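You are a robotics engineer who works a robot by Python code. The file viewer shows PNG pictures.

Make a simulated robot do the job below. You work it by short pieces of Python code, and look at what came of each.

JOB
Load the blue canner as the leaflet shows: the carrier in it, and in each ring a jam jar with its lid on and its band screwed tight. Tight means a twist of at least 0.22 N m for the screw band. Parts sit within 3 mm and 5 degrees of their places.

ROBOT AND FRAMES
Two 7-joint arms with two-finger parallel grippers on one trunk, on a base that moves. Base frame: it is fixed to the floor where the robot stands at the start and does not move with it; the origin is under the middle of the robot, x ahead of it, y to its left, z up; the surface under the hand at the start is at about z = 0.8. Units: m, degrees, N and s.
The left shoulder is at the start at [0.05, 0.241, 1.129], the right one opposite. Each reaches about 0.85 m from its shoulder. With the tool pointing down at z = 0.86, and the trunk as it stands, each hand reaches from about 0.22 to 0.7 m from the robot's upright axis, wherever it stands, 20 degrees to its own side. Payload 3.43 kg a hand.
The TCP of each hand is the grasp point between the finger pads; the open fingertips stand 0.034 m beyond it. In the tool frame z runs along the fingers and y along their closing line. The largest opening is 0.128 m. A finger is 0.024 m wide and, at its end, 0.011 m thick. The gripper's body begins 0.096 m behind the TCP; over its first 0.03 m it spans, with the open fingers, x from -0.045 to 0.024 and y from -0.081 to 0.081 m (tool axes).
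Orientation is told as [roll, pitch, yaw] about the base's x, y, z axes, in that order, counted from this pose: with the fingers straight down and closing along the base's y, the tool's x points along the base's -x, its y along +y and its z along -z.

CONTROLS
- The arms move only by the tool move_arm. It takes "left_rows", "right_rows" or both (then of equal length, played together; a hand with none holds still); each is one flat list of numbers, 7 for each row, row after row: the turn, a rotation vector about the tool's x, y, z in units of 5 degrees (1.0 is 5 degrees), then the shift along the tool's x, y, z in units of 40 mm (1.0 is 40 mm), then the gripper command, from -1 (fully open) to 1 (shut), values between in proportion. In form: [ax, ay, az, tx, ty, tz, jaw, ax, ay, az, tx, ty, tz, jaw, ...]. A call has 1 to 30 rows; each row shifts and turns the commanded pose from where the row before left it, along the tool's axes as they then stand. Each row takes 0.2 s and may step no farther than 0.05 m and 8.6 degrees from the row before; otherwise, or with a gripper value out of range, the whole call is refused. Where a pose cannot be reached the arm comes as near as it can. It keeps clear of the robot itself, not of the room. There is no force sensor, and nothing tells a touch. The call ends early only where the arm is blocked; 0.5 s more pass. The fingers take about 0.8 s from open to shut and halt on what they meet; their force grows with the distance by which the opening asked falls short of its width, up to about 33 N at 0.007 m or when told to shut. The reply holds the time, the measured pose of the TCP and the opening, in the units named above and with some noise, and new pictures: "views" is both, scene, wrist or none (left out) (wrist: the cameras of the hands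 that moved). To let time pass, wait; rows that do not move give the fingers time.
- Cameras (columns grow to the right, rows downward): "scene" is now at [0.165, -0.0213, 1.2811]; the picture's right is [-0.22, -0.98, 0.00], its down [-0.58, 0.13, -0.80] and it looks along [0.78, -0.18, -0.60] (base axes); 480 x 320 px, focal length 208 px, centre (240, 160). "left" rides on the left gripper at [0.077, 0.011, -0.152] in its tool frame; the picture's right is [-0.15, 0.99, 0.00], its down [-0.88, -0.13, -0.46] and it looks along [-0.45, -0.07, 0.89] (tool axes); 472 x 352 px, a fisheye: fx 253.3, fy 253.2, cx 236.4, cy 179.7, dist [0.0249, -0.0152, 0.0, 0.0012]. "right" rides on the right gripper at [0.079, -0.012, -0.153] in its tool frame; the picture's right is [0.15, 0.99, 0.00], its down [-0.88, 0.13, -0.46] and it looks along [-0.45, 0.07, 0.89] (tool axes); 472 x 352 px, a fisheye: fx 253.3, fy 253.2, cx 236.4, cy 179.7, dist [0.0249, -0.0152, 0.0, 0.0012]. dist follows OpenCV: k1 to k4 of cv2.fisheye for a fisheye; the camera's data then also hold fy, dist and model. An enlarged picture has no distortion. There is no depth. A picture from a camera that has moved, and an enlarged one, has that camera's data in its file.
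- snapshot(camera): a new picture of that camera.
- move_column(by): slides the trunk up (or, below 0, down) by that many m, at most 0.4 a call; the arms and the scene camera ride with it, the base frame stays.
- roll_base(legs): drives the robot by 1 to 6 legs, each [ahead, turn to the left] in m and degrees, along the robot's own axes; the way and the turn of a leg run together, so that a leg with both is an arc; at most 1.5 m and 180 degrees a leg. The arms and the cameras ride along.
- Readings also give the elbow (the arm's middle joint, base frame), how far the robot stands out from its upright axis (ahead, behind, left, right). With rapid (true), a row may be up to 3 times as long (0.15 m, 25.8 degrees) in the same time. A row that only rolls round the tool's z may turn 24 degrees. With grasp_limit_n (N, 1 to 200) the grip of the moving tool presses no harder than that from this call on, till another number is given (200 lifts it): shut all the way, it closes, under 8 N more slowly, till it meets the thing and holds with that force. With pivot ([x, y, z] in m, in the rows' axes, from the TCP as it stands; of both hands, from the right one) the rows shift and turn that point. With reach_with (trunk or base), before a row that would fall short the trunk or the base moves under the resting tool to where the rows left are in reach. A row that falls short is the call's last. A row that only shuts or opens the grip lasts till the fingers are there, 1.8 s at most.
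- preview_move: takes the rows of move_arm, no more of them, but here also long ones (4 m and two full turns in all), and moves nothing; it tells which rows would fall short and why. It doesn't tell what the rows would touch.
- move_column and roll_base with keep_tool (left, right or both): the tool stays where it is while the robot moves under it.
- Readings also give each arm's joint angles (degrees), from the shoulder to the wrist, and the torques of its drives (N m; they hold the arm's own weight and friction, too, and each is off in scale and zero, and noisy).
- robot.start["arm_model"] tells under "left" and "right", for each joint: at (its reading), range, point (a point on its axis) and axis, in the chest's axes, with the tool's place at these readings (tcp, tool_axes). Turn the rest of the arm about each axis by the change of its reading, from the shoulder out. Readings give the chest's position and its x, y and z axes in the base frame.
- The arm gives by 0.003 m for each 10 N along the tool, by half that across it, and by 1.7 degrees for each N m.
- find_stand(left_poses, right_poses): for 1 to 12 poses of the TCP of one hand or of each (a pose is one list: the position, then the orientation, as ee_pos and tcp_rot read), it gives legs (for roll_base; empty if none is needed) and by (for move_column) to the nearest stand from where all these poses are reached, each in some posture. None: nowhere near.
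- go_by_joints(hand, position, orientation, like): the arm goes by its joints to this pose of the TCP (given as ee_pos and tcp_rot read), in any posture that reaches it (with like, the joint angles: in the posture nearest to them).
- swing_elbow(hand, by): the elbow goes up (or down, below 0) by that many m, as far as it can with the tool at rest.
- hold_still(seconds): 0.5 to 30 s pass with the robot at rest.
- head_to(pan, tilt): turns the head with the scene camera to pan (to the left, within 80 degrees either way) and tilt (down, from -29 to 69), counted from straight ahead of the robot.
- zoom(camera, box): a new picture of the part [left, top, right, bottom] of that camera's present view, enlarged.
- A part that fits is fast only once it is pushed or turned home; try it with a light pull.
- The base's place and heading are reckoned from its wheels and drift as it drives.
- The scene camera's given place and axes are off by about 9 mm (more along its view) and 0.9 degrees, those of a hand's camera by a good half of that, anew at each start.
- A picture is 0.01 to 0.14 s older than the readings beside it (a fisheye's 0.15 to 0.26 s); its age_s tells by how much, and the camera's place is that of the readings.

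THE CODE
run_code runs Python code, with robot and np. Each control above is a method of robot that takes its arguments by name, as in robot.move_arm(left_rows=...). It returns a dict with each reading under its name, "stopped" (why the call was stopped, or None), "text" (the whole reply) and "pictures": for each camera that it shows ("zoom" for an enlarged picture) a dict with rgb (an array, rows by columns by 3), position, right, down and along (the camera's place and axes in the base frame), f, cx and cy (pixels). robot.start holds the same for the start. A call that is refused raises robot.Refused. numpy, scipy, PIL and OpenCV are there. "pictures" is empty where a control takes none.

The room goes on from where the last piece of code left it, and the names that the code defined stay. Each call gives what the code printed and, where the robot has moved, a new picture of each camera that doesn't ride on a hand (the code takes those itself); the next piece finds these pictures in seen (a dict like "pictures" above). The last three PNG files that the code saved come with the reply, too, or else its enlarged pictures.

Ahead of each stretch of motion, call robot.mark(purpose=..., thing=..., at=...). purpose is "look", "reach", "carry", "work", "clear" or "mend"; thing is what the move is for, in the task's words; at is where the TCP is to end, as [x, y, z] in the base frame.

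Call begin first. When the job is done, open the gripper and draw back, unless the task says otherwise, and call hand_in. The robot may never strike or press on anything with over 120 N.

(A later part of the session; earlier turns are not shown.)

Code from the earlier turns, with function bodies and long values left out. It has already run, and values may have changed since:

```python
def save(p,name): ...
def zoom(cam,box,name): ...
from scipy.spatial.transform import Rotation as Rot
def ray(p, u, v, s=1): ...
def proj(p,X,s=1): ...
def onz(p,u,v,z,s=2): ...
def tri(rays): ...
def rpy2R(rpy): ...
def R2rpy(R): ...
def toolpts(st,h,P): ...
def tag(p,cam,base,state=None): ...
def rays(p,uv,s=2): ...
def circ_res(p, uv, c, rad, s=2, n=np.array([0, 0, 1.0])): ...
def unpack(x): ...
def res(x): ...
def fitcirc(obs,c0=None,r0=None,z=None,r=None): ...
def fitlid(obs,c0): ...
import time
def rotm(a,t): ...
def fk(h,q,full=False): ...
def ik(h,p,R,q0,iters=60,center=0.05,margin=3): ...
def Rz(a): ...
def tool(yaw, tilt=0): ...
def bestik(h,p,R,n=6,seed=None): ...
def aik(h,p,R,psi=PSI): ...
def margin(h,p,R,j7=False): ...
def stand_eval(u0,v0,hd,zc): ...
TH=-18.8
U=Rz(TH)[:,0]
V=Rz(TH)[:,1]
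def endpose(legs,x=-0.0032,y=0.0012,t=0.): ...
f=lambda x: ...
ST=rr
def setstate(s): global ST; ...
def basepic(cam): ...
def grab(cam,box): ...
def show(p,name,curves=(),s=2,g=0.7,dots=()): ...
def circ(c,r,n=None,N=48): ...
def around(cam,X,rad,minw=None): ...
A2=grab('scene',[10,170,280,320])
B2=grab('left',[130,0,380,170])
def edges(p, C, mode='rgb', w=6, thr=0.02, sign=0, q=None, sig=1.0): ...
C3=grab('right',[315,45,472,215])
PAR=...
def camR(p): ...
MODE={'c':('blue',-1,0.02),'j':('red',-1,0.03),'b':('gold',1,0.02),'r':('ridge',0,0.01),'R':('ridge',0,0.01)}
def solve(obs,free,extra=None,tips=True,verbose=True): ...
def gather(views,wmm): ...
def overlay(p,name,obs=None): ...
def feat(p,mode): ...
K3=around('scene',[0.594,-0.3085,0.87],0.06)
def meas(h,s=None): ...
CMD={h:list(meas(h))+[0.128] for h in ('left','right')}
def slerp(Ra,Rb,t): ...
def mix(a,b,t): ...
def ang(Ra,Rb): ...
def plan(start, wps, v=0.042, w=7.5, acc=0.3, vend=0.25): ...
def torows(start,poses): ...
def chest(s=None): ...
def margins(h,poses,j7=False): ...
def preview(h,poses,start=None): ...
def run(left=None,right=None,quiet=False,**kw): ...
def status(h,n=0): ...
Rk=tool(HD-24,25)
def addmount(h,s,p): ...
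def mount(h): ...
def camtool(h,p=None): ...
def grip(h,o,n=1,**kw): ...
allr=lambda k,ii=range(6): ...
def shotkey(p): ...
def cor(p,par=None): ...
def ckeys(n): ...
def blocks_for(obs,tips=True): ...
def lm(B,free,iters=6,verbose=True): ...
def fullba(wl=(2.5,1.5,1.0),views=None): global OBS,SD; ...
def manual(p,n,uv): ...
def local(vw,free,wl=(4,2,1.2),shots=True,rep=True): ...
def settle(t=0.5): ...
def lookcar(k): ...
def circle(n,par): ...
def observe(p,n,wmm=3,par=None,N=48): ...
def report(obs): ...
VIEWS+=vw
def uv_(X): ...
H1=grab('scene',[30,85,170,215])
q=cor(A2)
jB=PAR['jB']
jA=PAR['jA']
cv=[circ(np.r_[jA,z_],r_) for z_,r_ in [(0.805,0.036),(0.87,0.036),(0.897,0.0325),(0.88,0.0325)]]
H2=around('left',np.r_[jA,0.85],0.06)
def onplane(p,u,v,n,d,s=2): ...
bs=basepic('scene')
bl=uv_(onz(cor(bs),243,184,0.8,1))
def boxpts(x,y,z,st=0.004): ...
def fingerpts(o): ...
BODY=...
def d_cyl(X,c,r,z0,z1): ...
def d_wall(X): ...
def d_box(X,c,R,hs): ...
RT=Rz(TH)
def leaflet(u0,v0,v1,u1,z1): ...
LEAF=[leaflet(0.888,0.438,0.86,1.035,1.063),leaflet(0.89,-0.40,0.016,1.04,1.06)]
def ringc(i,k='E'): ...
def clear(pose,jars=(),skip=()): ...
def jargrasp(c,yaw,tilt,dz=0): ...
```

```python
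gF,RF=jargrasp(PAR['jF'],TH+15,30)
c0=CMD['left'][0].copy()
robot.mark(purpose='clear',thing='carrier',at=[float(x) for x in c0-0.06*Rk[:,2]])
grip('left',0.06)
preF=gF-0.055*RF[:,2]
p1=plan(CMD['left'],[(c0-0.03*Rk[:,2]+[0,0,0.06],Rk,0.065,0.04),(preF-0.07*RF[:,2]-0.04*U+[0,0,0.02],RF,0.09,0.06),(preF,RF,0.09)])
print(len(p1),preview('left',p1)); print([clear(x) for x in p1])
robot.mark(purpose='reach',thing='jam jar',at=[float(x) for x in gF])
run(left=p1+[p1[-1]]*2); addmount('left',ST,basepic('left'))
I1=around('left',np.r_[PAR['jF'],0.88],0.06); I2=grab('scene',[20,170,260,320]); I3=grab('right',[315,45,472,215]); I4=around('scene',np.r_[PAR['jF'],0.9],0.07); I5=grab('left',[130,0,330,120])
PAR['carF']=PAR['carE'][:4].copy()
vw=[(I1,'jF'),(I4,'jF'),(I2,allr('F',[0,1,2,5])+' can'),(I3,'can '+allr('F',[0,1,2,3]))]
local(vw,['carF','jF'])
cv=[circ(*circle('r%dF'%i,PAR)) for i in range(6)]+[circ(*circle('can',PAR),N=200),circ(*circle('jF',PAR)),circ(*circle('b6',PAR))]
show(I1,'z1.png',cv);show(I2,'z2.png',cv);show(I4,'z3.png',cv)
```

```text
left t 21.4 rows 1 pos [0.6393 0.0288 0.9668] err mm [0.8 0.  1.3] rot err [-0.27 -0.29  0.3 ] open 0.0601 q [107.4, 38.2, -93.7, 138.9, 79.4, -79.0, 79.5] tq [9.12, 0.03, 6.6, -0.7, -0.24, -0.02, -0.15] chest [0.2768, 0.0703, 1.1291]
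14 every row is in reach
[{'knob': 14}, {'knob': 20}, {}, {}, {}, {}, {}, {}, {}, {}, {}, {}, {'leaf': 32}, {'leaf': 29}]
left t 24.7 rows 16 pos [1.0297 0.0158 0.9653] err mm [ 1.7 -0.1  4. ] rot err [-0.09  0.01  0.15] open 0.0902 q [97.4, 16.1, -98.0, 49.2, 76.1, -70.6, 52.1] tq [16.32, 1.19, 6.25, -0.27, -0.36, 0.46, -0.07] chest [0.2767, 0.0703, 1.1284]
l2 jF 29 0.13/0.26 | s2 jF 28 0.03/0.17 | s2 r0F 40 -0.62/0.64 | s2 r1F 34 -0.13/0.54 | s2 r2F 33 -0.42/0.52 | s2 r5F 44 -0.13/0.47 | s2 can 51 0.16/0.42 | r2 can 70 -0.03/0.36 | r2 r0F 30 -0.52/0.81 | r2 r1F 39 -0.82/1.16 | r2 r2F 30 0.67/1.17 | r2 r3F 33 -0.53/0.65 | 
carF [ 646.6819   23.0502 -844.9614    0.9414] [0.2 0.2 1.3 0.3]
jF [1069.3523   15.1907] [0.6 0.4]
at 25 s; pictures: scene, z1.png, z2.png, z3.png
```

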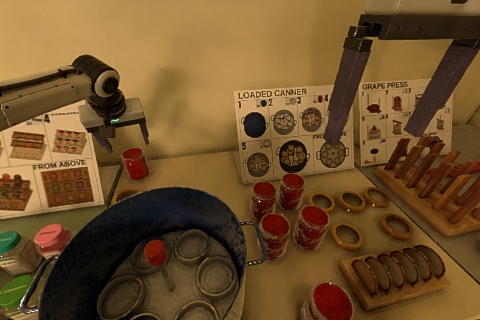

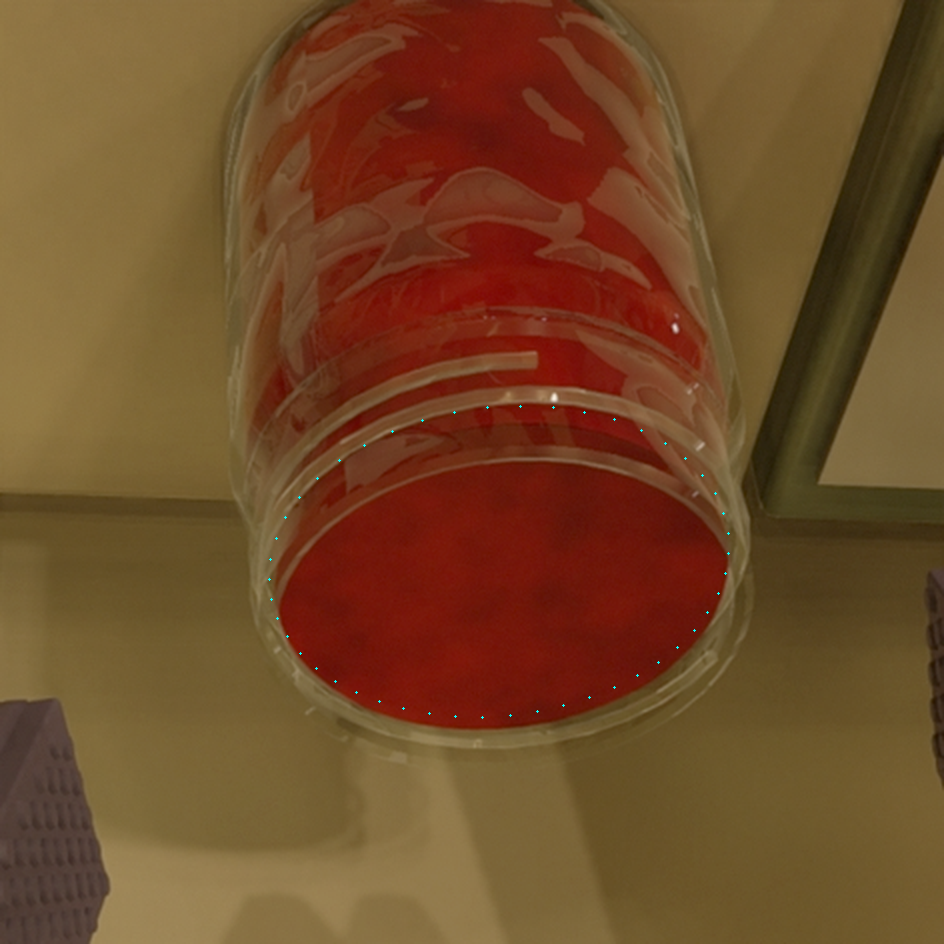

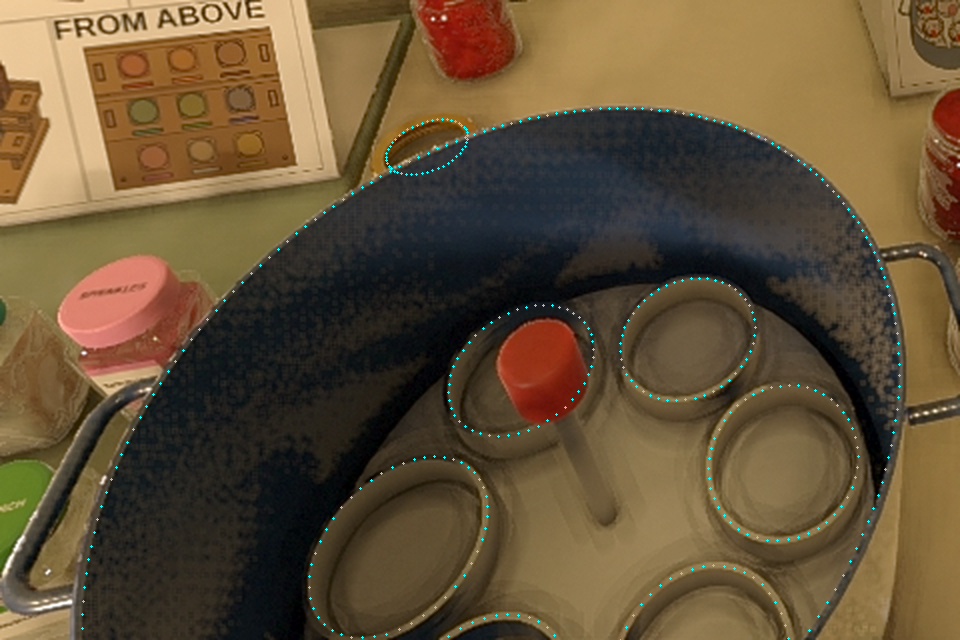

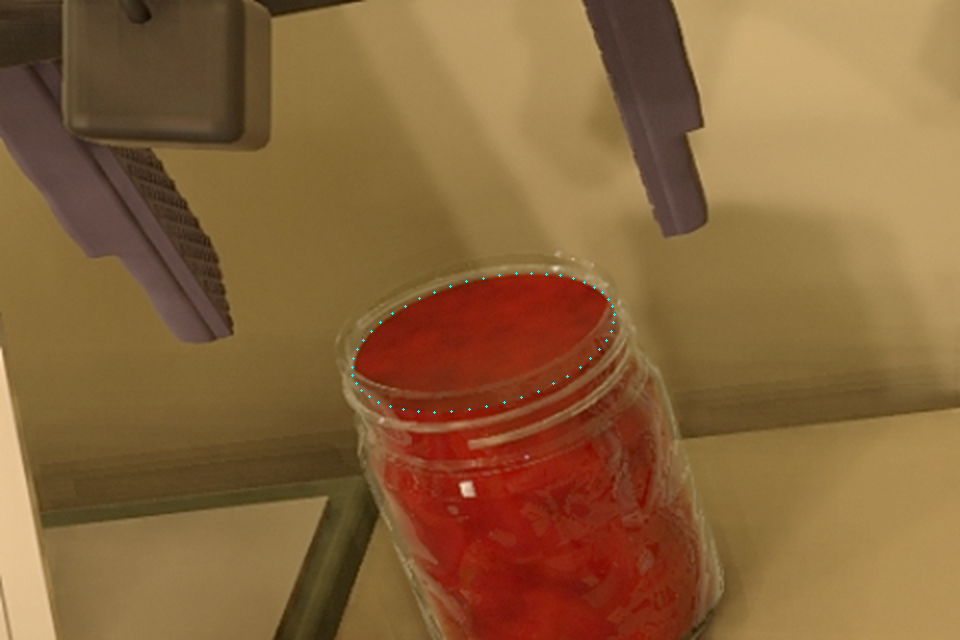

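```python
_circle1=circle
PAR['rw']=np.array([0.0015])
def circle(n,par):
    if n[0] in 'io':
        c=list(_circle1('r'+n[1:],par)); c[1]=c[1]+(par['rw'][0] if n[0]=='o' else -par['rw'][0]); return tuple(c)
    return _circle1(n,par)
_ck=ckeys
def ckeys(n): return ['car'+n[2:],'ring','rw'] if n[0] in 'io' else _ck(n)
MODE.update({'i':('lum',1,0.02),'o':('lum',-1,0.02)})
_obs1=observe
def observe(p,n,wmm=3,par=None,N=48):
    par=par or PAR
    uv=_obs1(p,n,wmm,par,N)
    if n[0]=='j' and len(uv):
        c=circle(n,par)[0]; q=cor(p,par); d=rays(q,uv); X=q['position']+d*((c[2]-q['position'][2])/d[:,2])[:,None]
        nn=X-c; nn/=np.linalg.norm(nn,axis=1)[:,None]; vd=(X-q['position']); vd/=np.linalg.norm(vd,axis=1)[:,None]
        uv=uv[(nn*vd).sum(1)>-0.12]
    return uv
def io(s): return ' '.join(('i'+x[1:]+' o'+x[1:]) if x[0]=='r' else x for x in s.split())
I6=grab('scene',[90,215,250,320]); I7=grab('right',[350,75,440,175])
VIEWS=[(p,io(n)) for p,n in VIEWS+vw+[(I6,allr('F',[0,1,2,5])),(I7,allr('F',[0,1,2,3]))]]
t0=time.time(); fullba((2.0,1.2,0.9)); print(time.time()-t0)
for k,v in PAR.items():
    if not k.startswith('sh'): print(k,v*1000,np.round(SD[k]*1000,1))
cv=[circ(*circle('%s%dF'%(a,i),PAR)) for i in range(6) for a in 'io']+[circ(*circle('jF',PAR)),circ(np.r_[PAR['jF'],0.8975],0.0322),circ(np.r_[PAR['jF'],0.87],0.0357),circ(np.r_[PAR['jF'],0.806],0.0357)]
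show(I1,'z1.png',cv);show(I6,'z2.png',cv);show(I7,'z3.png',cv)
```

```text
cost 2811.3 step 0.00012
cost 2104.8 step 0.00008
cost 1888.2 step 0.00002
58.566787004470825
scene [ -0.1592   2.4493  -5.5759  -3.7042  -7.4875 -20.2375] [0.4 0.5 0.6 0.6 0.9 0.7]
left [ -3.7012  -1.3037 -13.8524   6.2419  -2.3775   6.4904] [0.3 0.3 0.6 0.7 0.9 0.8]
right [-1.544   7.7187 -4.8558 -3.1902  5.2533  3.1766] [0.3 0.3 0.6 0.7 0.8 0.9]
odo [5.5572 0.1346 6.3492] [0.5 0.4 0.8]
tip [11.4785 34.3297  0.4282] [0.2 0.5 0.2]
can [645.434   24.2088 960.3567 146.481 ] [0.4 0.3 0.6 0.1]
car [ 914.2299 -128.977  -845.2105] [0.5 0.4 1.1]
ring [ 92.4646 831.1744  38.7847] [0.1 0.6 0. ]
jam [892.2921  29.9131] [0.6 0. ]
bnd [818.0822  27.7439] [0.7 0. ]
jA [ 455.108  -202.6299] [0.4 0.3]
jB [ 594.006  -308.8683] [0.3 0.3]
jC [ 620.8988 -214.6796] [0.3 0.3]
jD [ 710.2835 -348.6076] [0.4 0.4]
jE [ 721.955  -258.5767] [0.4 0.3]
b1 [ 496.0631 -537.7562] [0.5 0.6]
b2 [ 544.3831 -396.5717] [0.4 0.4]
b3 [ 654.6479 -427.1619] [0.4 0.4]
b4 [ 613.8212 -511.4744] [0.5 0.5]
b5 [ 586.0399 -593.8904] [0.5 0.6]
jF [1071.2569   14.7305] [0.7 0.5]
b6 [960.8904  67.7341] [0.6 0.4]
carB [ 938.7197 -146.0902 -841.7229] [0.5 0.4 1.1]
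carC [ 649.1518   24.9486 -841.1377  184.4887   -5.654     3.4434] [0.5 0.4 1.2 0.5 1.4 1.2]
carD [ 642.4084   24.4685 -838.6815   14.1118    3.805    -4.6137] [0.4 0.3 1.  0.2 1.  1.2]
carE [ 645.786    23.6088 -839.3883    3.9186    1.6379   -1.449 ] [0.4 0.3 1.2 0.2 1.2 1.2]
carF [ 645.96     23.2043 -840.4638    3.3071] [0.4 0.3 1.2 0.3]
rw [1.5879] [0.]
at 25 s; pictures: z1.png, z2.png, z3.png
```

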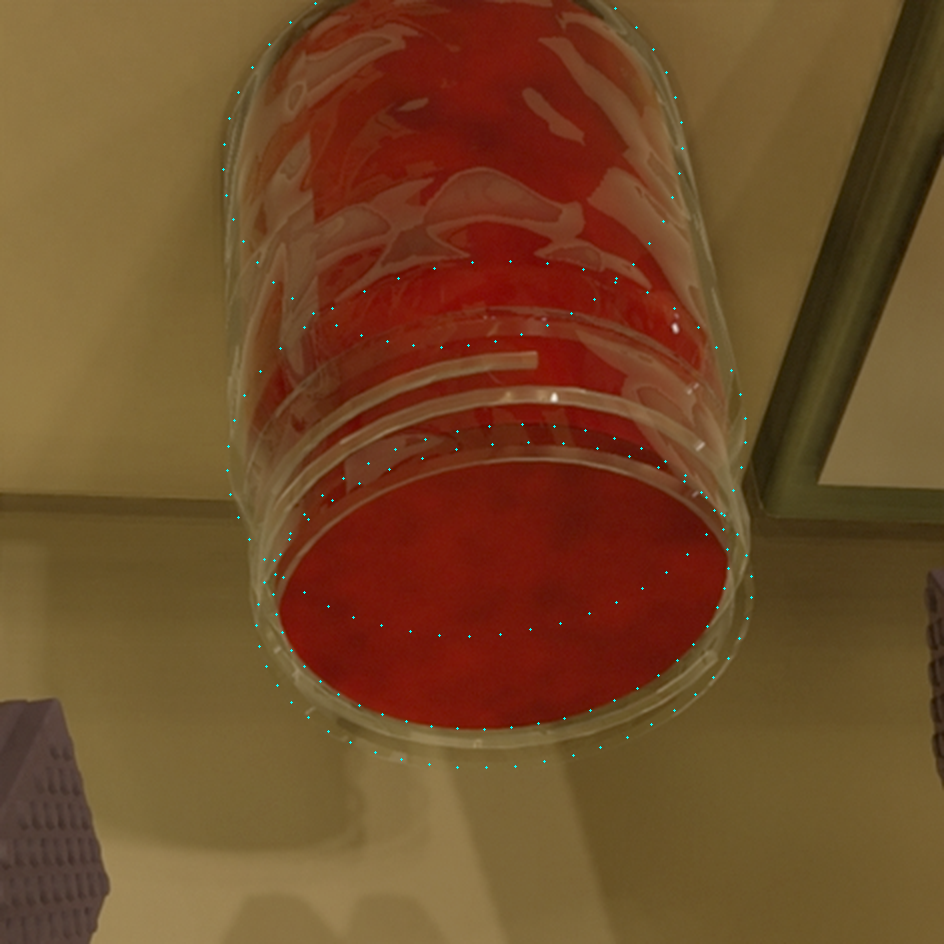

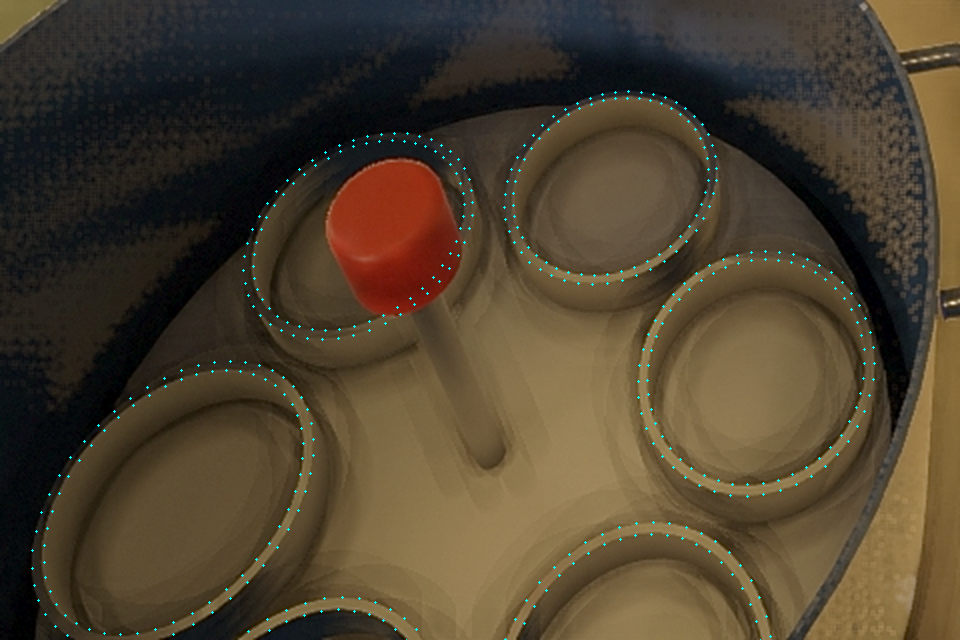

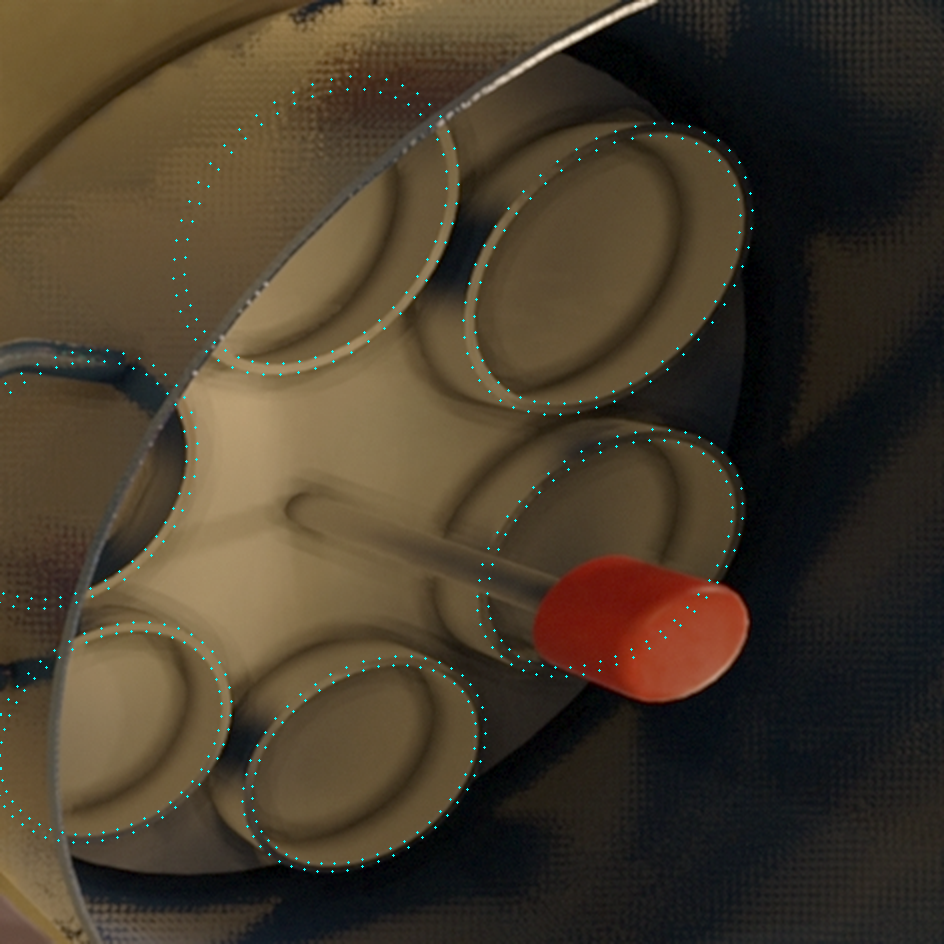

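```python
MFIX={h:mount(h) for h in ('left','right')}; print(MFIX)
def mount(h): return MFIX[h]
def best(h,p=None):
    p=p or basepic(h); s=PAR.get(shotkey(p),np.zeros(6)); t,Rm=mount(h)
    Rc_=p['Rc']@Rot.from_rotvec(s[3:]).as_matrix(); pos=p['position']+p['Rc']@s[:3]; R=Rc_@Rm.T
    return pos-R@t,R
def err(h):
    p,R=best(h); return p-CMD[h][0],R@CMD[h][1].T
e,eR=err('left'); print(e,np.degrees(Rot.from_matrix(eR).as_rotvec()))
gF,RF=jargrasp(PAR['jF'],TH+15,30)
e_=np.array([0.0012,0,0.003])
p1=plan(CMD['left'],[(gF-e_,RF,0.086)],v=0.025)
print(len(p1),preview('left',p1),clear(p1[-1]))
robot.mark(purpose='reach',thing='jam jar',at=[float(x) for x in gF])
run(left=p1+[p1[-1]]*2); addmount('left',ST,basepic('left'))
J1=grab('left',[160,70,320,230]); J2=around('scene',np.r_[PAR['jF'],0.88],0.07)
def jarcv(c,dz=0): return [circ(np.r_[c[:2],z_+dz],r_) for z_,r_ in [(PAR['jam'][0],PAR['jam'][1]),(0.8975,0.0322),(0.87,0.0357),(0.806,0.0357)]]
show(J1,'z1.png',jarcv(PAR['jF'])); show(J2,'z2.png',jarcv(PAR['jF']))
print(best('left')[0]-gF)
```

```text
{'left': (array([ 0.0768,  0.0115, -0.1508]), array([[-0.1458, -0.8808, -0.4506],
       [ 0.9893, -0.1299, -0.0661],
       [-0.0003, -0.4554,  0.8903]])), 'right': (array([ 0.0796, -0.0123, -0.153 ]), array([[ 0.1467, -0.8801, -0.4515],
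       [ 0.9892,  0.131 ,  0.066 ],
       [ 0.001 , -0.4563,  0.8898]]))}
[0.0001 0.0005 0.0033] [-0.1073 -0.0006  0.1909]
5 every row is in reach {'leaf': 21}
left t 26.2 rows 7 pos [1.0595 0.0146 0.9126] err mm [ 0.5 -0.9  1.9] rot err [-0.09  0.01  0.15] open 0.0872 q [90.7, 9.1, -96.6, 32.2, 75.8, -64.2, 43.5] tq [16.96, 1.35, 5.1, 0.17, -0.27, 0.4, -0.07] chest [0.2768, 0.0703, 1.1284]
[-0.0012 -0.0004 -0.0005]
at 26 s; pictures: scene, z1.png, z2.png
```

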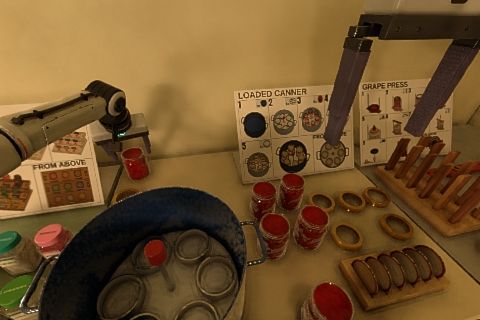

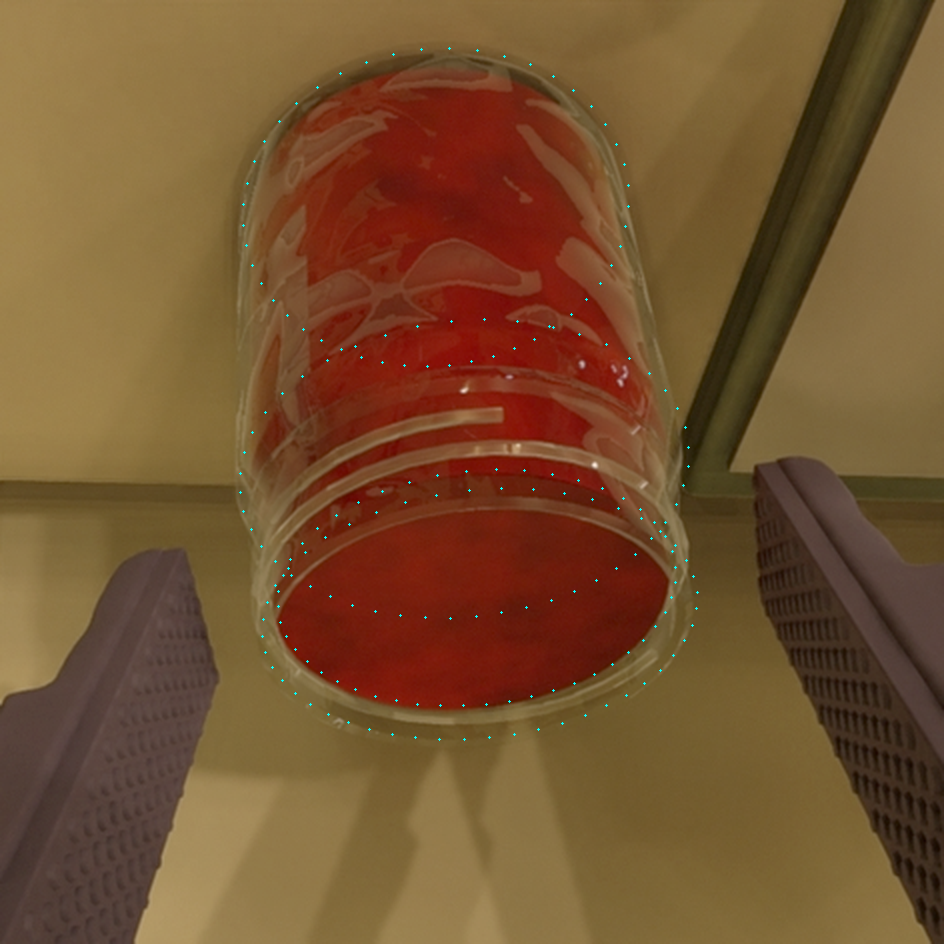

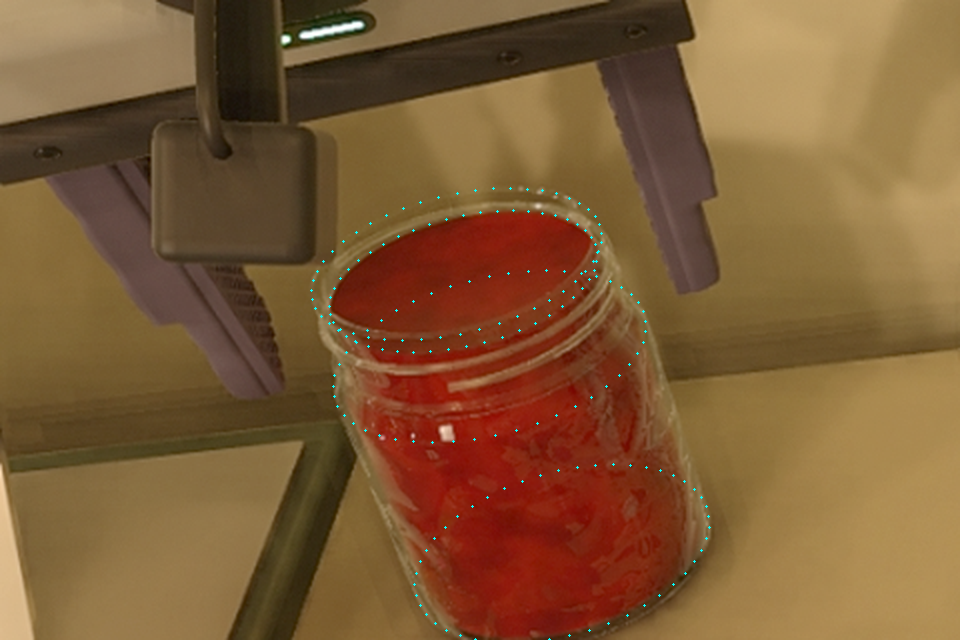

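```python
ring1=ringc(1,'F')
robot.mark(purpose='carry',thing='jam jar',at=[float(x) for x in jargrasp(ring1,12,30,0.009)[0]])
grip('left',0); settle()
assert 0.055<ST['left_opening']<0.074
J3=grab('left',[160,70,320,230]); PAR['jF1']=PAR['jF'].copy(); J4=around('scene',np.r_[PAR['jF'],0.88],0.07); local([(J3,'jF1'),(J4,'jF1')],['jF1'],wl=(2,1.2))
pb,Rb_=best('left'); inh=Rb_.T@(np.r_[PAR['jF1'],0.8]-pb); inup=Rb_.T@[0,0,1.]; print('jar base in hand',inh,inup,pb-CMD['left'][0])
R1=Rz(12-(TH+15))@CMD['left'][1]; e_=np.array([0.0003,0.0002,0.0015])
tgt=np.r_[ring1[:2],0.8345+0.010]-Rz(12-(TH+15))@Rb_@inh-e_
c0=CMD['left'][0].copy(); top=c0[2]+0.185; back=(tgt-c0)*[1,1,0]; back/=np.linalg.norm(back)
p1=plan(CMD['left'],[(c0+[0,0,0.04]+0.005*back,CMD['left'][1],0,0.02),(np.r_[(c0+0.14*back)[:2],top],slerp(CMD['left'][1],R1,0.5),0,0.05),(np.r_[tgt[:2],top],R1,0,0.02),(tgt,R1,0,0,0.75)],v=0.04,acc=0.22,vend=0.12)
JP=boxpts((-1,1),(-1,1),(0,0),0.2); JP=np.concatenate([circ([0,0,z_],0.036) for z_ in (0,0.03,0.06,0.097)])
def jarclear(poses,inh,others=()):
    out=[]
    for p,R,o in poses:
        X=p+R@inh+JP; out.append(int(1000*min([d_wall(X),d_cyl(X,PAR['can'],0.015,0.8,0.968)]+[d_cyl(X,c,0.036,0.8,0.907) for c in others])))
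    return out
print(len(p1),preview('left',p1),jarclear(p1,inh),[clear(x) for x in p1])
```

```text
left t 27.4 rows 1 pos [1.0595 0.0148 0.9127] err mm [ 0.5 -0.7  2. ] rot err [-0.09 -0.09  0.15] open 0.0638 q [90.7, 9.4, -96.6, 32.7, 75.6, -64.2, 43.8] tq [16.72, 1.03, 5.23, -0.24, -0.13, 0.05, -0.1] chest [0.2769, 0.0702, 1.1284]
l2 jF1 28 -0.02/0.04 | s2 jF1 27 -0.10/0.14 | 
jF1 [1071.9538   14.2583] [0.8 0.5]
jar base in hand [0.0455 0.0005 0.1043] [-0.5022 -0.0024 -0.8647] [-0.0001 -0.0006  0.0023]
18 every row is in reach [238, 232, 212, 186, 160, 133, 103, 69, 35, 22, 22, 22, 17, 17, 17, 17, 17, 17] [{}, {}, {}, {}, {}, {}, {}, {}, {}, {}, {}, {}, {}, {}, {}, {'wall': 38}, {'wall': 38}, {'wall': 38, 'knob': 38}]
at 28 s; pictures: scene, 191_zoom.png, 193_zoom.png
```

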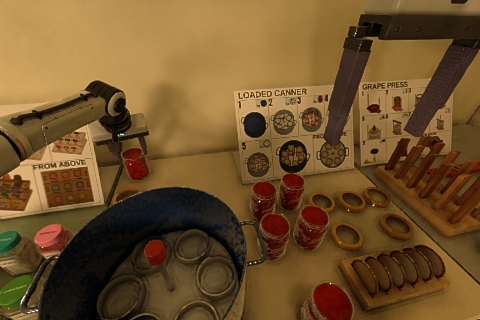

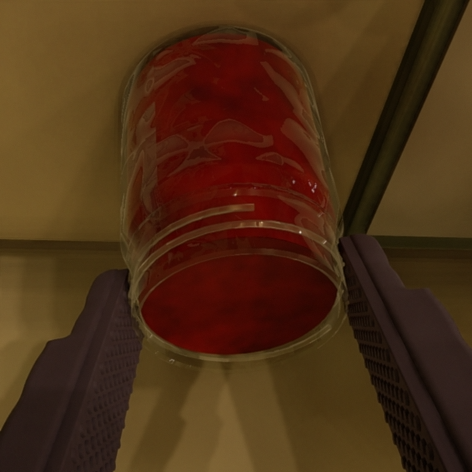

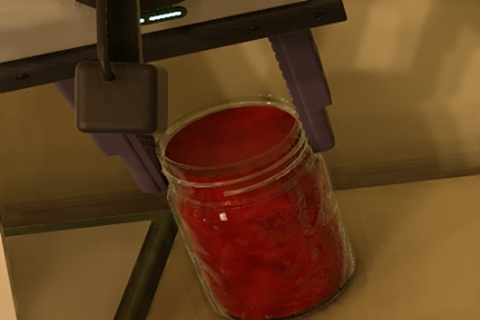

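```python
run(left=p1+[p1[-1]]*2)
K1=grab('left',[160,70,320,230]); K2=grab('left',[60,0,400,240]); K4=grab('right',[350,75,440,195]); K5=grab('scene',[90,200,250,320])
vw=[(K2,io(allr('F',[0,2,3,4,5]))+' can'),(K1,io(allr('F',[1]))),(K4,io(allr('F',[0,2,3]))+' can'),(K5,io(allr('F',[0,5]))+' can')]
local(vw,[],wl=(2,1.2))
pb,Rb_=best('left'); jb=pb+Rb_@inh; print('jar base',jb,'off ring mm',(jb-ring1)*1000,'up',Rb_@inup)
def jarcv2(jb,up=np.array([0,0,1.])): return [circ(jb+up*(z_-0.8),r_,up) for z_,r_ in [(PAR['jam'][0],PAR['jam'][1]),(0.8975,0.0322),(0.87,0.0357),(0.806,0.0357)]]
cv=jarcv2(jb,Rb_@inup)+[circ(*circle('%s%dF'%(a,i),PAR)) for i in range(6) for a in 'io']
show(K1,'z1.png',cv);show(K4,'z2.png',cv);show(J3,'z3.png',jarcv(PAR['jF1']))
```

```text
left t 32.0 rows 20 pos [0.7233 0.0389 0.9565] err mm [-0.1 -0.1  0.5] rot err [-0.17  0.37  0.15] open 0.0638 q [115.2, 22.6, -108.2, 120.1, 82.1, -89.1, 126.5] tq [12.6, 1.87, 7.91, -1.61, -0.68, -1.01, -0.17] chest [0.2771, 0.0703, 1.1291]
l2 i0F 19 0.00/0.00 | l2 o0F 31 -0.03/0.28 | l2 i2F 20 -0.04/0.23 | l2 o2F 36 -0.15/0.32 | l2 i3F 17 0.28/0.29 | l2 o3F 26 0.03/0.21 | l2 i4F 11 0.28/0.50 | l2 o4F 14 -0.20/0.20 | l2 i5F 19 0.27/0.27 | l2 o5F 33 0.19/0.25 | l2 can 34 0.07/0.26 | l2 i1F 9 0.42/0.42 | l2 o1F 9 0.02/0.30 | r2 i0F 7 -0.14/0.14 | r2 o0F 12 0.03/0.23 | r2 i2F 14 -0.00/0.16 | r2 o2F 16 0.15/0.39 | r2 i3F 19 0.03/0.14 | r2 o3F 28 0.14/0.18 | r2 can 11 0.27/0.27 | s2 i0F 18 0.02/0.02 | s2 o0F 28 0.02/0.22 | s2 i5F 35 0.01/0.22 | s2 o5F 44 0.01/0.21 | s2 can 16 -0.05/0.14 | 
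jar base [0.7347 0.0417 0.8439] off ring mm [-1.7805 -0.5316  9.4037] up [0.0102 0.0003 0.9999]
at 32 s; pictures: scene, z1.png, z2.png, z3.png
```

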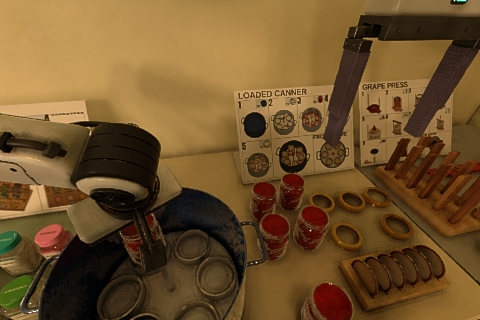

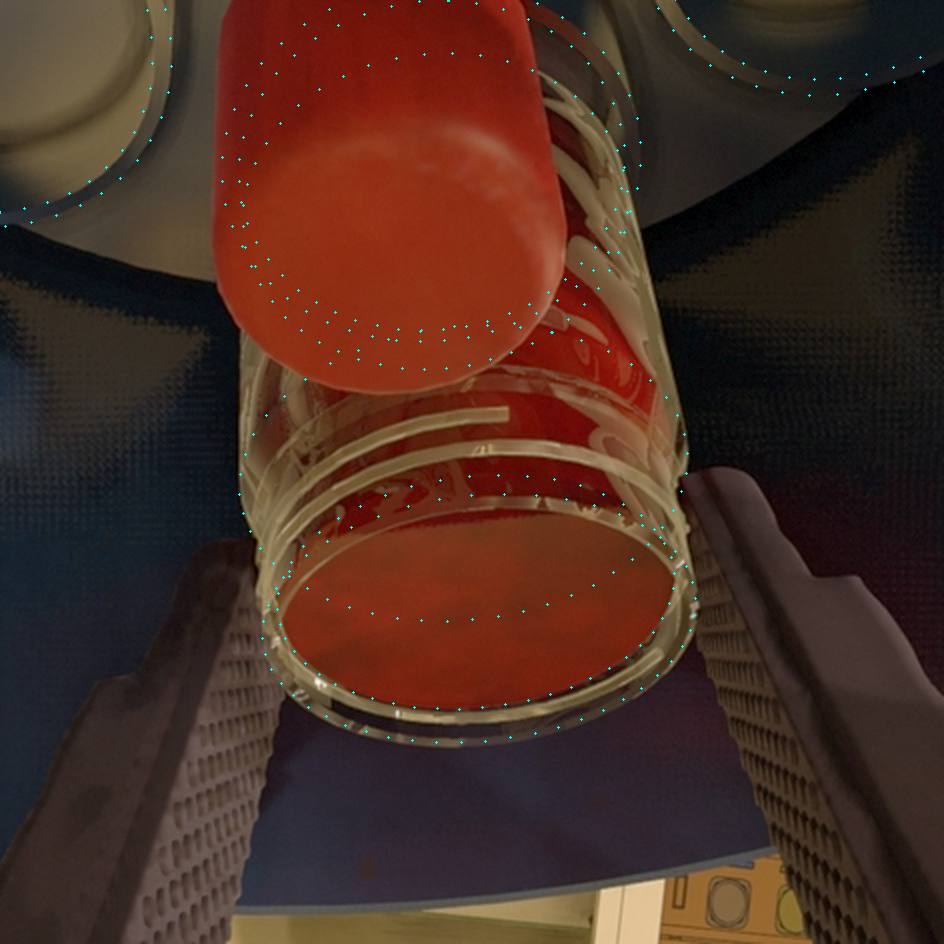

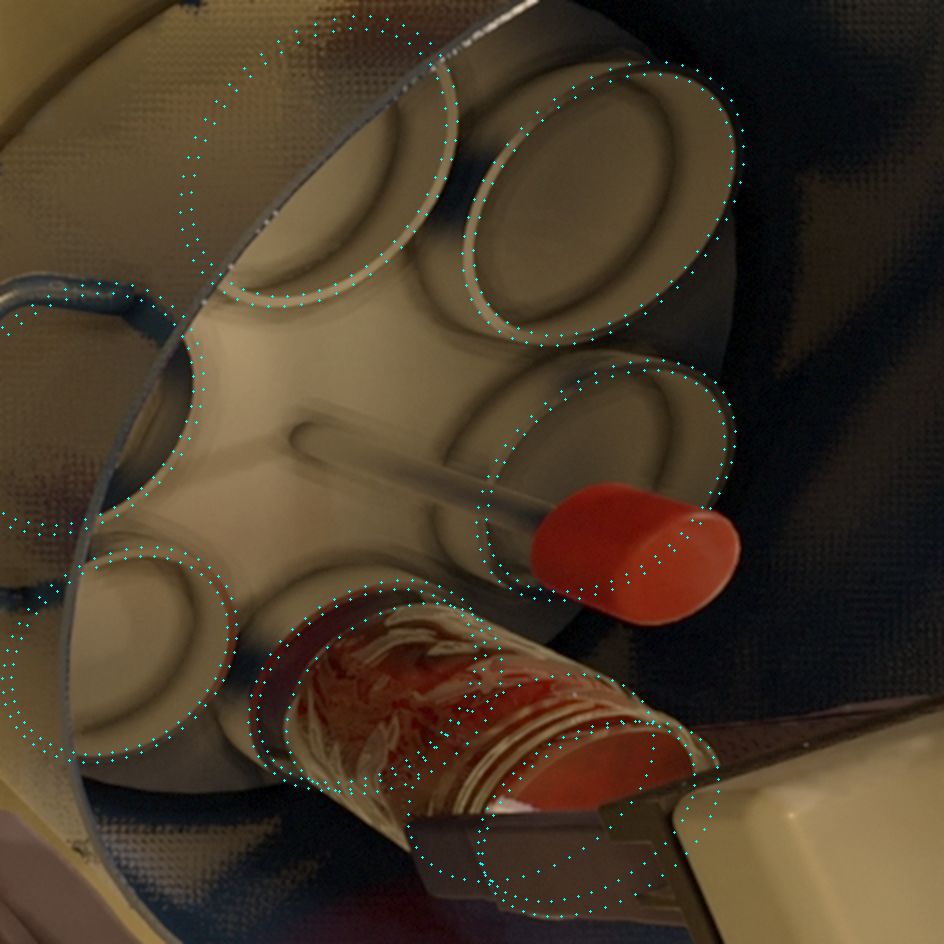

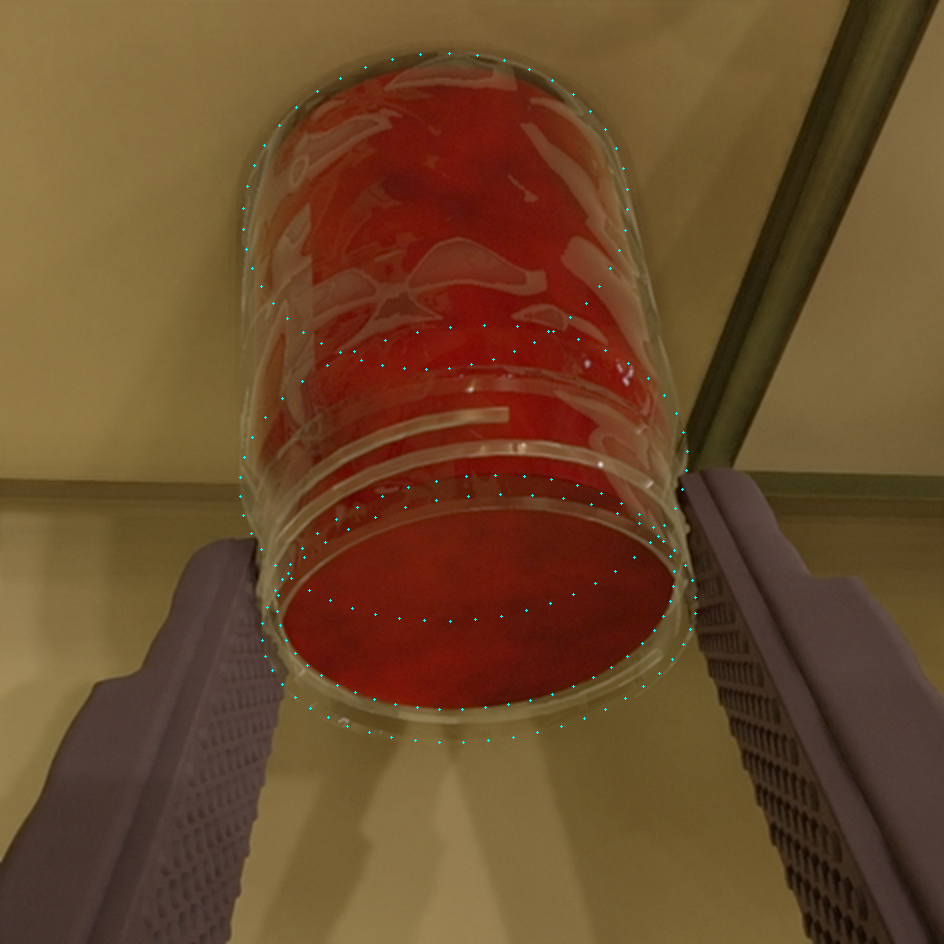

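```python
def align(a,b):
    v=np.cross(a,b); s=np.linalg.norm(v); return np.eye(3) if s<1e-9 else rotm(v/s,np.arctan2(s,np.dot(a,b)))
def corrected(h,X,up,Xt,upt=np.array([0,0,1.]),gain=1.0):
    # commanded pose that brings the held point X (axis up) to Xt (axis upt)
    dR=align(up,upt); dR=slerp(np.eye(3),dR,gain); p,R=CMD[h][:2]
    return np.array(Xt)+dR@(p-X),dR@R
pt,Rt=corrected('left',jb,Rb_@inup,np.r_[ring1[:2],0.84])
Z=np.array([0,0,1.])
run(left=[(pt,Rt,0),(pt-0.005*Z,Rt,0),(pt-0.010*Z,Rt,0),(pt-0.014*Z,Rt,0)])
e=meas('left')[0]-CMD['left'][0]
assert e[2]<0.003
run(left=[(pt-0.021*Z,Rt,0),(pt-0.027*Z,Rt,0),(pt-0.0305*Z,Rt,0),(pt-0.0315*Z,Rt,0),(pt-0.0315*Z,Rt,0)])
K1=grab('left',[160,70,320,230]); K2=grab('left',[60,0,400,240]); K4=grab('right',[350,75,440,195]); K5=grab('scene',[90,200,250,320])
vw=[(K2,io(allr('F',[0,2,3,4,5]))+' can'),(K4,io(allr('F',[0,2,3]))+' can'),(K5,io(allr('F',[0,5]))+' can')]
local(vw,[],wl=(2,1.2),rep=False)
pb,Rb_=best('left'); jb=pb+Rb_@inh; print('jar base',jb,'off ring mm',(jb-ring1)*1000,'up',Rb_@inup)
cv=jarcv2(jb,Rb_@inup)+[circ(*circle('%s%dF'%(a,i),PAR)) for i in range(6) for a in 'io']
show(K1,'z1.png',cv);show(K4,'z2.png',cv)
```

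```text
left t 33.3 rows 4 pos [0.7244 0.0384 0.9377] err mm [ 0.3 -1.1 -0.3] rot err [ 0.04 -0.12  0.05] open 0.0638 q [113.2, 21.8, -110.2, 120.5, 78.7, -88.4, 128.6] tq [12.9, 1.26, 7.52, -1.26, -0.88, -1.04, -0.1] chest [0.2771, 0.0702, 1.1291]
left t 34.3 rows 5 pos [0.7256 0.0373 0.9248] err mm [ 1.5 -2.2  4.3] rot err [ 0.13 -0.1   0.1 ] open 0.0638 q [111.5, 21.2, -111.2, 120.2, 76.8, -87.8, 129.5] tq [10.24, 0.72, 6.17, -0.69, -0.23, 0.11, -0.07] chest [0.2765, 0.0714, 1.1294]
jar base [0.7386 0.0417 0.8121] off ring mm [  2.1101  -0.5128 -22.3522] up [-0.0057 -0.0054  1.    ]
at 34 s; pictures: scene, z1.png, z2.png
```

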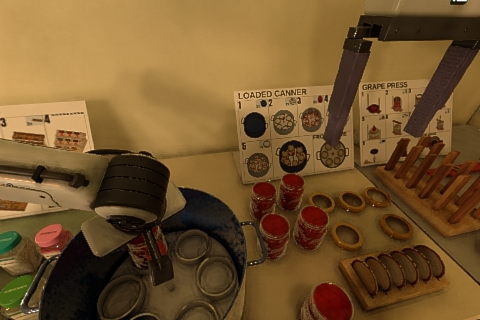

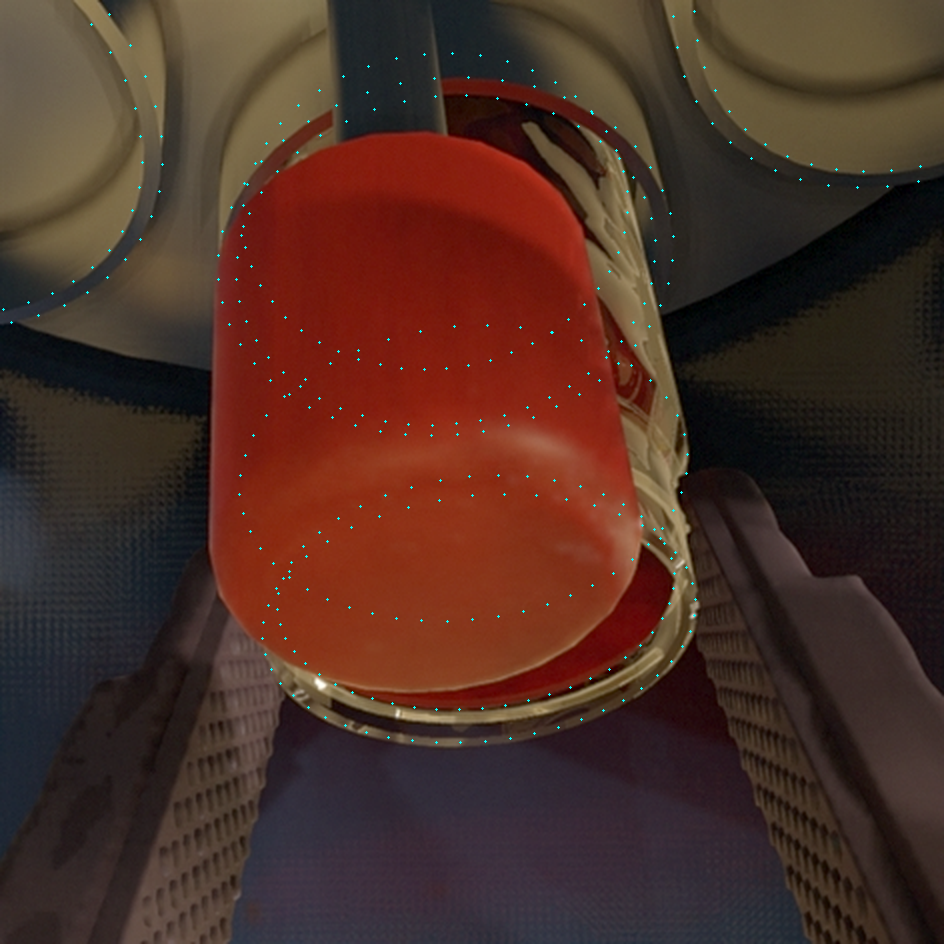

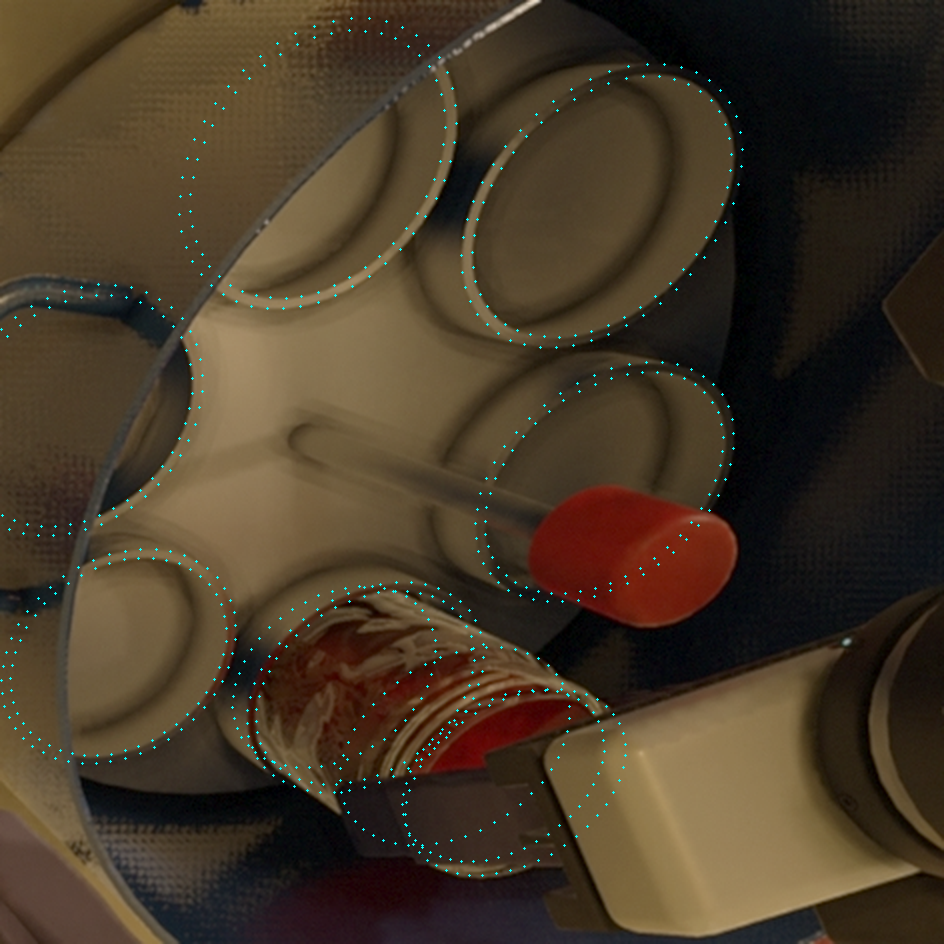

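```python
hc1=tri([ray(cor(B2),75,478,2),ray(cor(A2),906,415,2),ray(cor(C3),108,462,2)]); hc2=tri([ray(cor(B2),120,616,2),ray(cor(A2),875,303,2),ray(cor(C3),64,595,2)])
print(uv_(hc1[0]),hc1[1],uv_(hc2[0]),hc2[1],uv_(np.r_[PAR['can'][:2],0]),[uv_(np.r_[PAR[j],0])[:2] for j in ['jA','jB','jC','jD','jE']])
cu,cv_=uv_(np.r_[PAR['can'][:2],0])[:2]
HAND=[(RT@np.array([cu,cv_+s*0.168,0.945]),RT,np.array([0.043,0.024,0.005])) for s in (-1,1)]
_clear0=clear
def clear(pose,jars=(),skip=()):
    d=_clear0(pose,jars,skip); p,R,o=pose; X=p+np.r_[fingerpts(o),BODY]@R.T; v=min(d_box(X,*b) for b in HAND)
    if v<0.04: d['handle']=int(v*1000)
    return d
ZJ=0.8115
for j,i,yaw in [('jE',0,-20),('jD',2,-65),('jB',3,-60),('jC',5,-80),('jA',4,-125)]:
    g,R=jargrasp(PAR[j],TH+yaw,0); g2,_=jargrasp(ringc(i,'F'),TH+yaw,0,0.0115)
    print(j,i,margins('right',[(g,R),(g+.18*Z,R),(g2+.17*Z,R),(g2,R)],True),clear((g,R,0.085),[PAR[k] for k in ['jA','jB','jC','jD','jE'] if k!=j]),clear((g2,R,0.078),[np.r_[ringc(k,'F')[:2],0.909] for k in ((i+1)%6,(i-1)%6)]))
for u,v,z_,yaw,tilt in [(0.66,0.50,1.12,-70,10),(0.70,0.48,1.12,-80,10),(0.74,0.46,1.12,-90,5)]:
    print(margins('left',[(RT@np.array([u,v,z_]),tool(TH+yaw,tilt))],True))
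```

```text
[0.5708 0.0515 0.9356] [0.0004 0.0004 0.0001] [0.6368 0.0509 0.9351] [0.001  0.0018 0.001 ] [0.6032 0.2309 0.    ] [array([ 0.4961, -0.0452]), array([ 0.6619, -0.101 ]), array([ 0.657 , -0.0031]), array([ 0.7847, -0.1011]), array([ 0.7668, -0.0121])]
jE 0 [35, 24, 24, 29] {'j3': 6} {'wall': 17, 'j0': 5, 'j1': 14}
jD 2 [33, 21, 3, 6] {'j1': 29} {'wall': 9, 'j0': 5, 'j1': 26, 'handle': 17}
jB 3 [32, 22, 15, 14] {'j1': 38, 'j2': 32} {'wall': 6, 'j0': 32, 'j1': 5}
jC 5 [33, 27, 31, 35] {'j3': 15, 'handle': 37} {'wall': 18, 'j0': 5, 'j1': 14, 'handle': 30}
jA 4 [-2, 13, 32, 28] {} {'wall': 9, 'j0': 5, 'j1': 26}
[21]
[19]
[18]
at 34 s; pictures: none, as the robot has not moved
```

```python
HAND=[(RT@np.array([cu,cv_+s*0.164,0.935]),RT,np.array([0.043,0.021,0.005])) for s in (-1,1)]
PARKL=(RT@np.array([0.68,0.50,1.12]),tool(TH-65,8),0.10)
c0,R0_=CMD['left'][:2]
robot.mark(purpose='clear',thing='jam jar',at=[float(x) for x in PARKL[0]])
grip('left',0.082)
pl=plan(CMD['left'],[(c0+0.12*Z,R0_,0.085,0.04),PARKL])
gE,RE=jargrasp(PAR['jE'],TH-25,0)
pr=plan(CMD['right'],[(gE+0.11*Z,RE,0.09,0.05),(gE+0.05*Z,RE,0.086)])
print(len(pl),len(pr),preview('left',pl),preview('right',pr)); print([clear(x) for x in pl]); print([clear(x) for x in pr])
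robot.mark(purpose='reach',thing='jam jar',at=[float(x) for x in gE])
n=max(len(pl),len(pr)+2); run(left=pl+[pl[-1]]*(n-len(pl)),right=[tuple(CMD['right'])]*(n-len(pr)-2)+pr+[pr[-1]]*2)
show(basepic('left'),'z1.png'); show(basepic('right'),'z2.png')
```

```text
left t 35.1 rows 1 pos [0.7258 0.0386 0.9214] err mm [ 1.7 -0.9  0.9] rot err [ 0.13 -0.1   0.1 ] open 0.0819 q [111.2, 21.1, -111.5, 120.2, 76.3, -87.6, 129.7] tq [10.89, 1.14, 6.78, -1.0, -0.31, -0.53, -0.09] chest [0.2766, 0.0712, 1.1292]
18 9 every row is in reach right hand would fall short: row 6, 7 (row 6: joint 1, 2 at its end (1 is at the shoulder); short by 0.007 m and 1.0 degrees; another posture of the arm reaches the last pose; with reach_with the robot looks for a place from which the rows are in reach)
[{'wall': 26}, {'wall': 26}, {'wall': 35}, {}, {}, {}, {}, {}, {}, {}, {}, {}, {}, {}, {}, {}, {}, {}]
[{}, {}, {}, {}, {}, {}, {}, {}, {}]
left t 38.5 rows 18 pos [0.782  0.1904 1.0968] err mm [-22.9 -63.8 -23.2] rot err [-4.32 -5.88 28.05] open 0.096 q [122.4, 61.5, -92.5, 108.2, 106.5, -96.5, 11.8] tq [9.74, -3.16, 6.88, -1.16, -0.07, 0.12, -0.12] chest [0.2761, 0.0706, 1.13]
right t 38.5 rows 18 pos [ 0.6991 -0.2692  1.0382] err mm [-22.9 -10.6  74.2] rot err [ 0.08 -0.21  3.5 ] open 0.094 q [-65.9, 146.8, 79.9, 82.7, -70.7, 95.8, -110.2] tq [15.45, 0.78, 7.56, -2.42, 0.13, -0.02, -0.23] chest [0.2761, 0.0706, 1.13]
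at 38 s; pictures: scene, z1.png, z2.png
```

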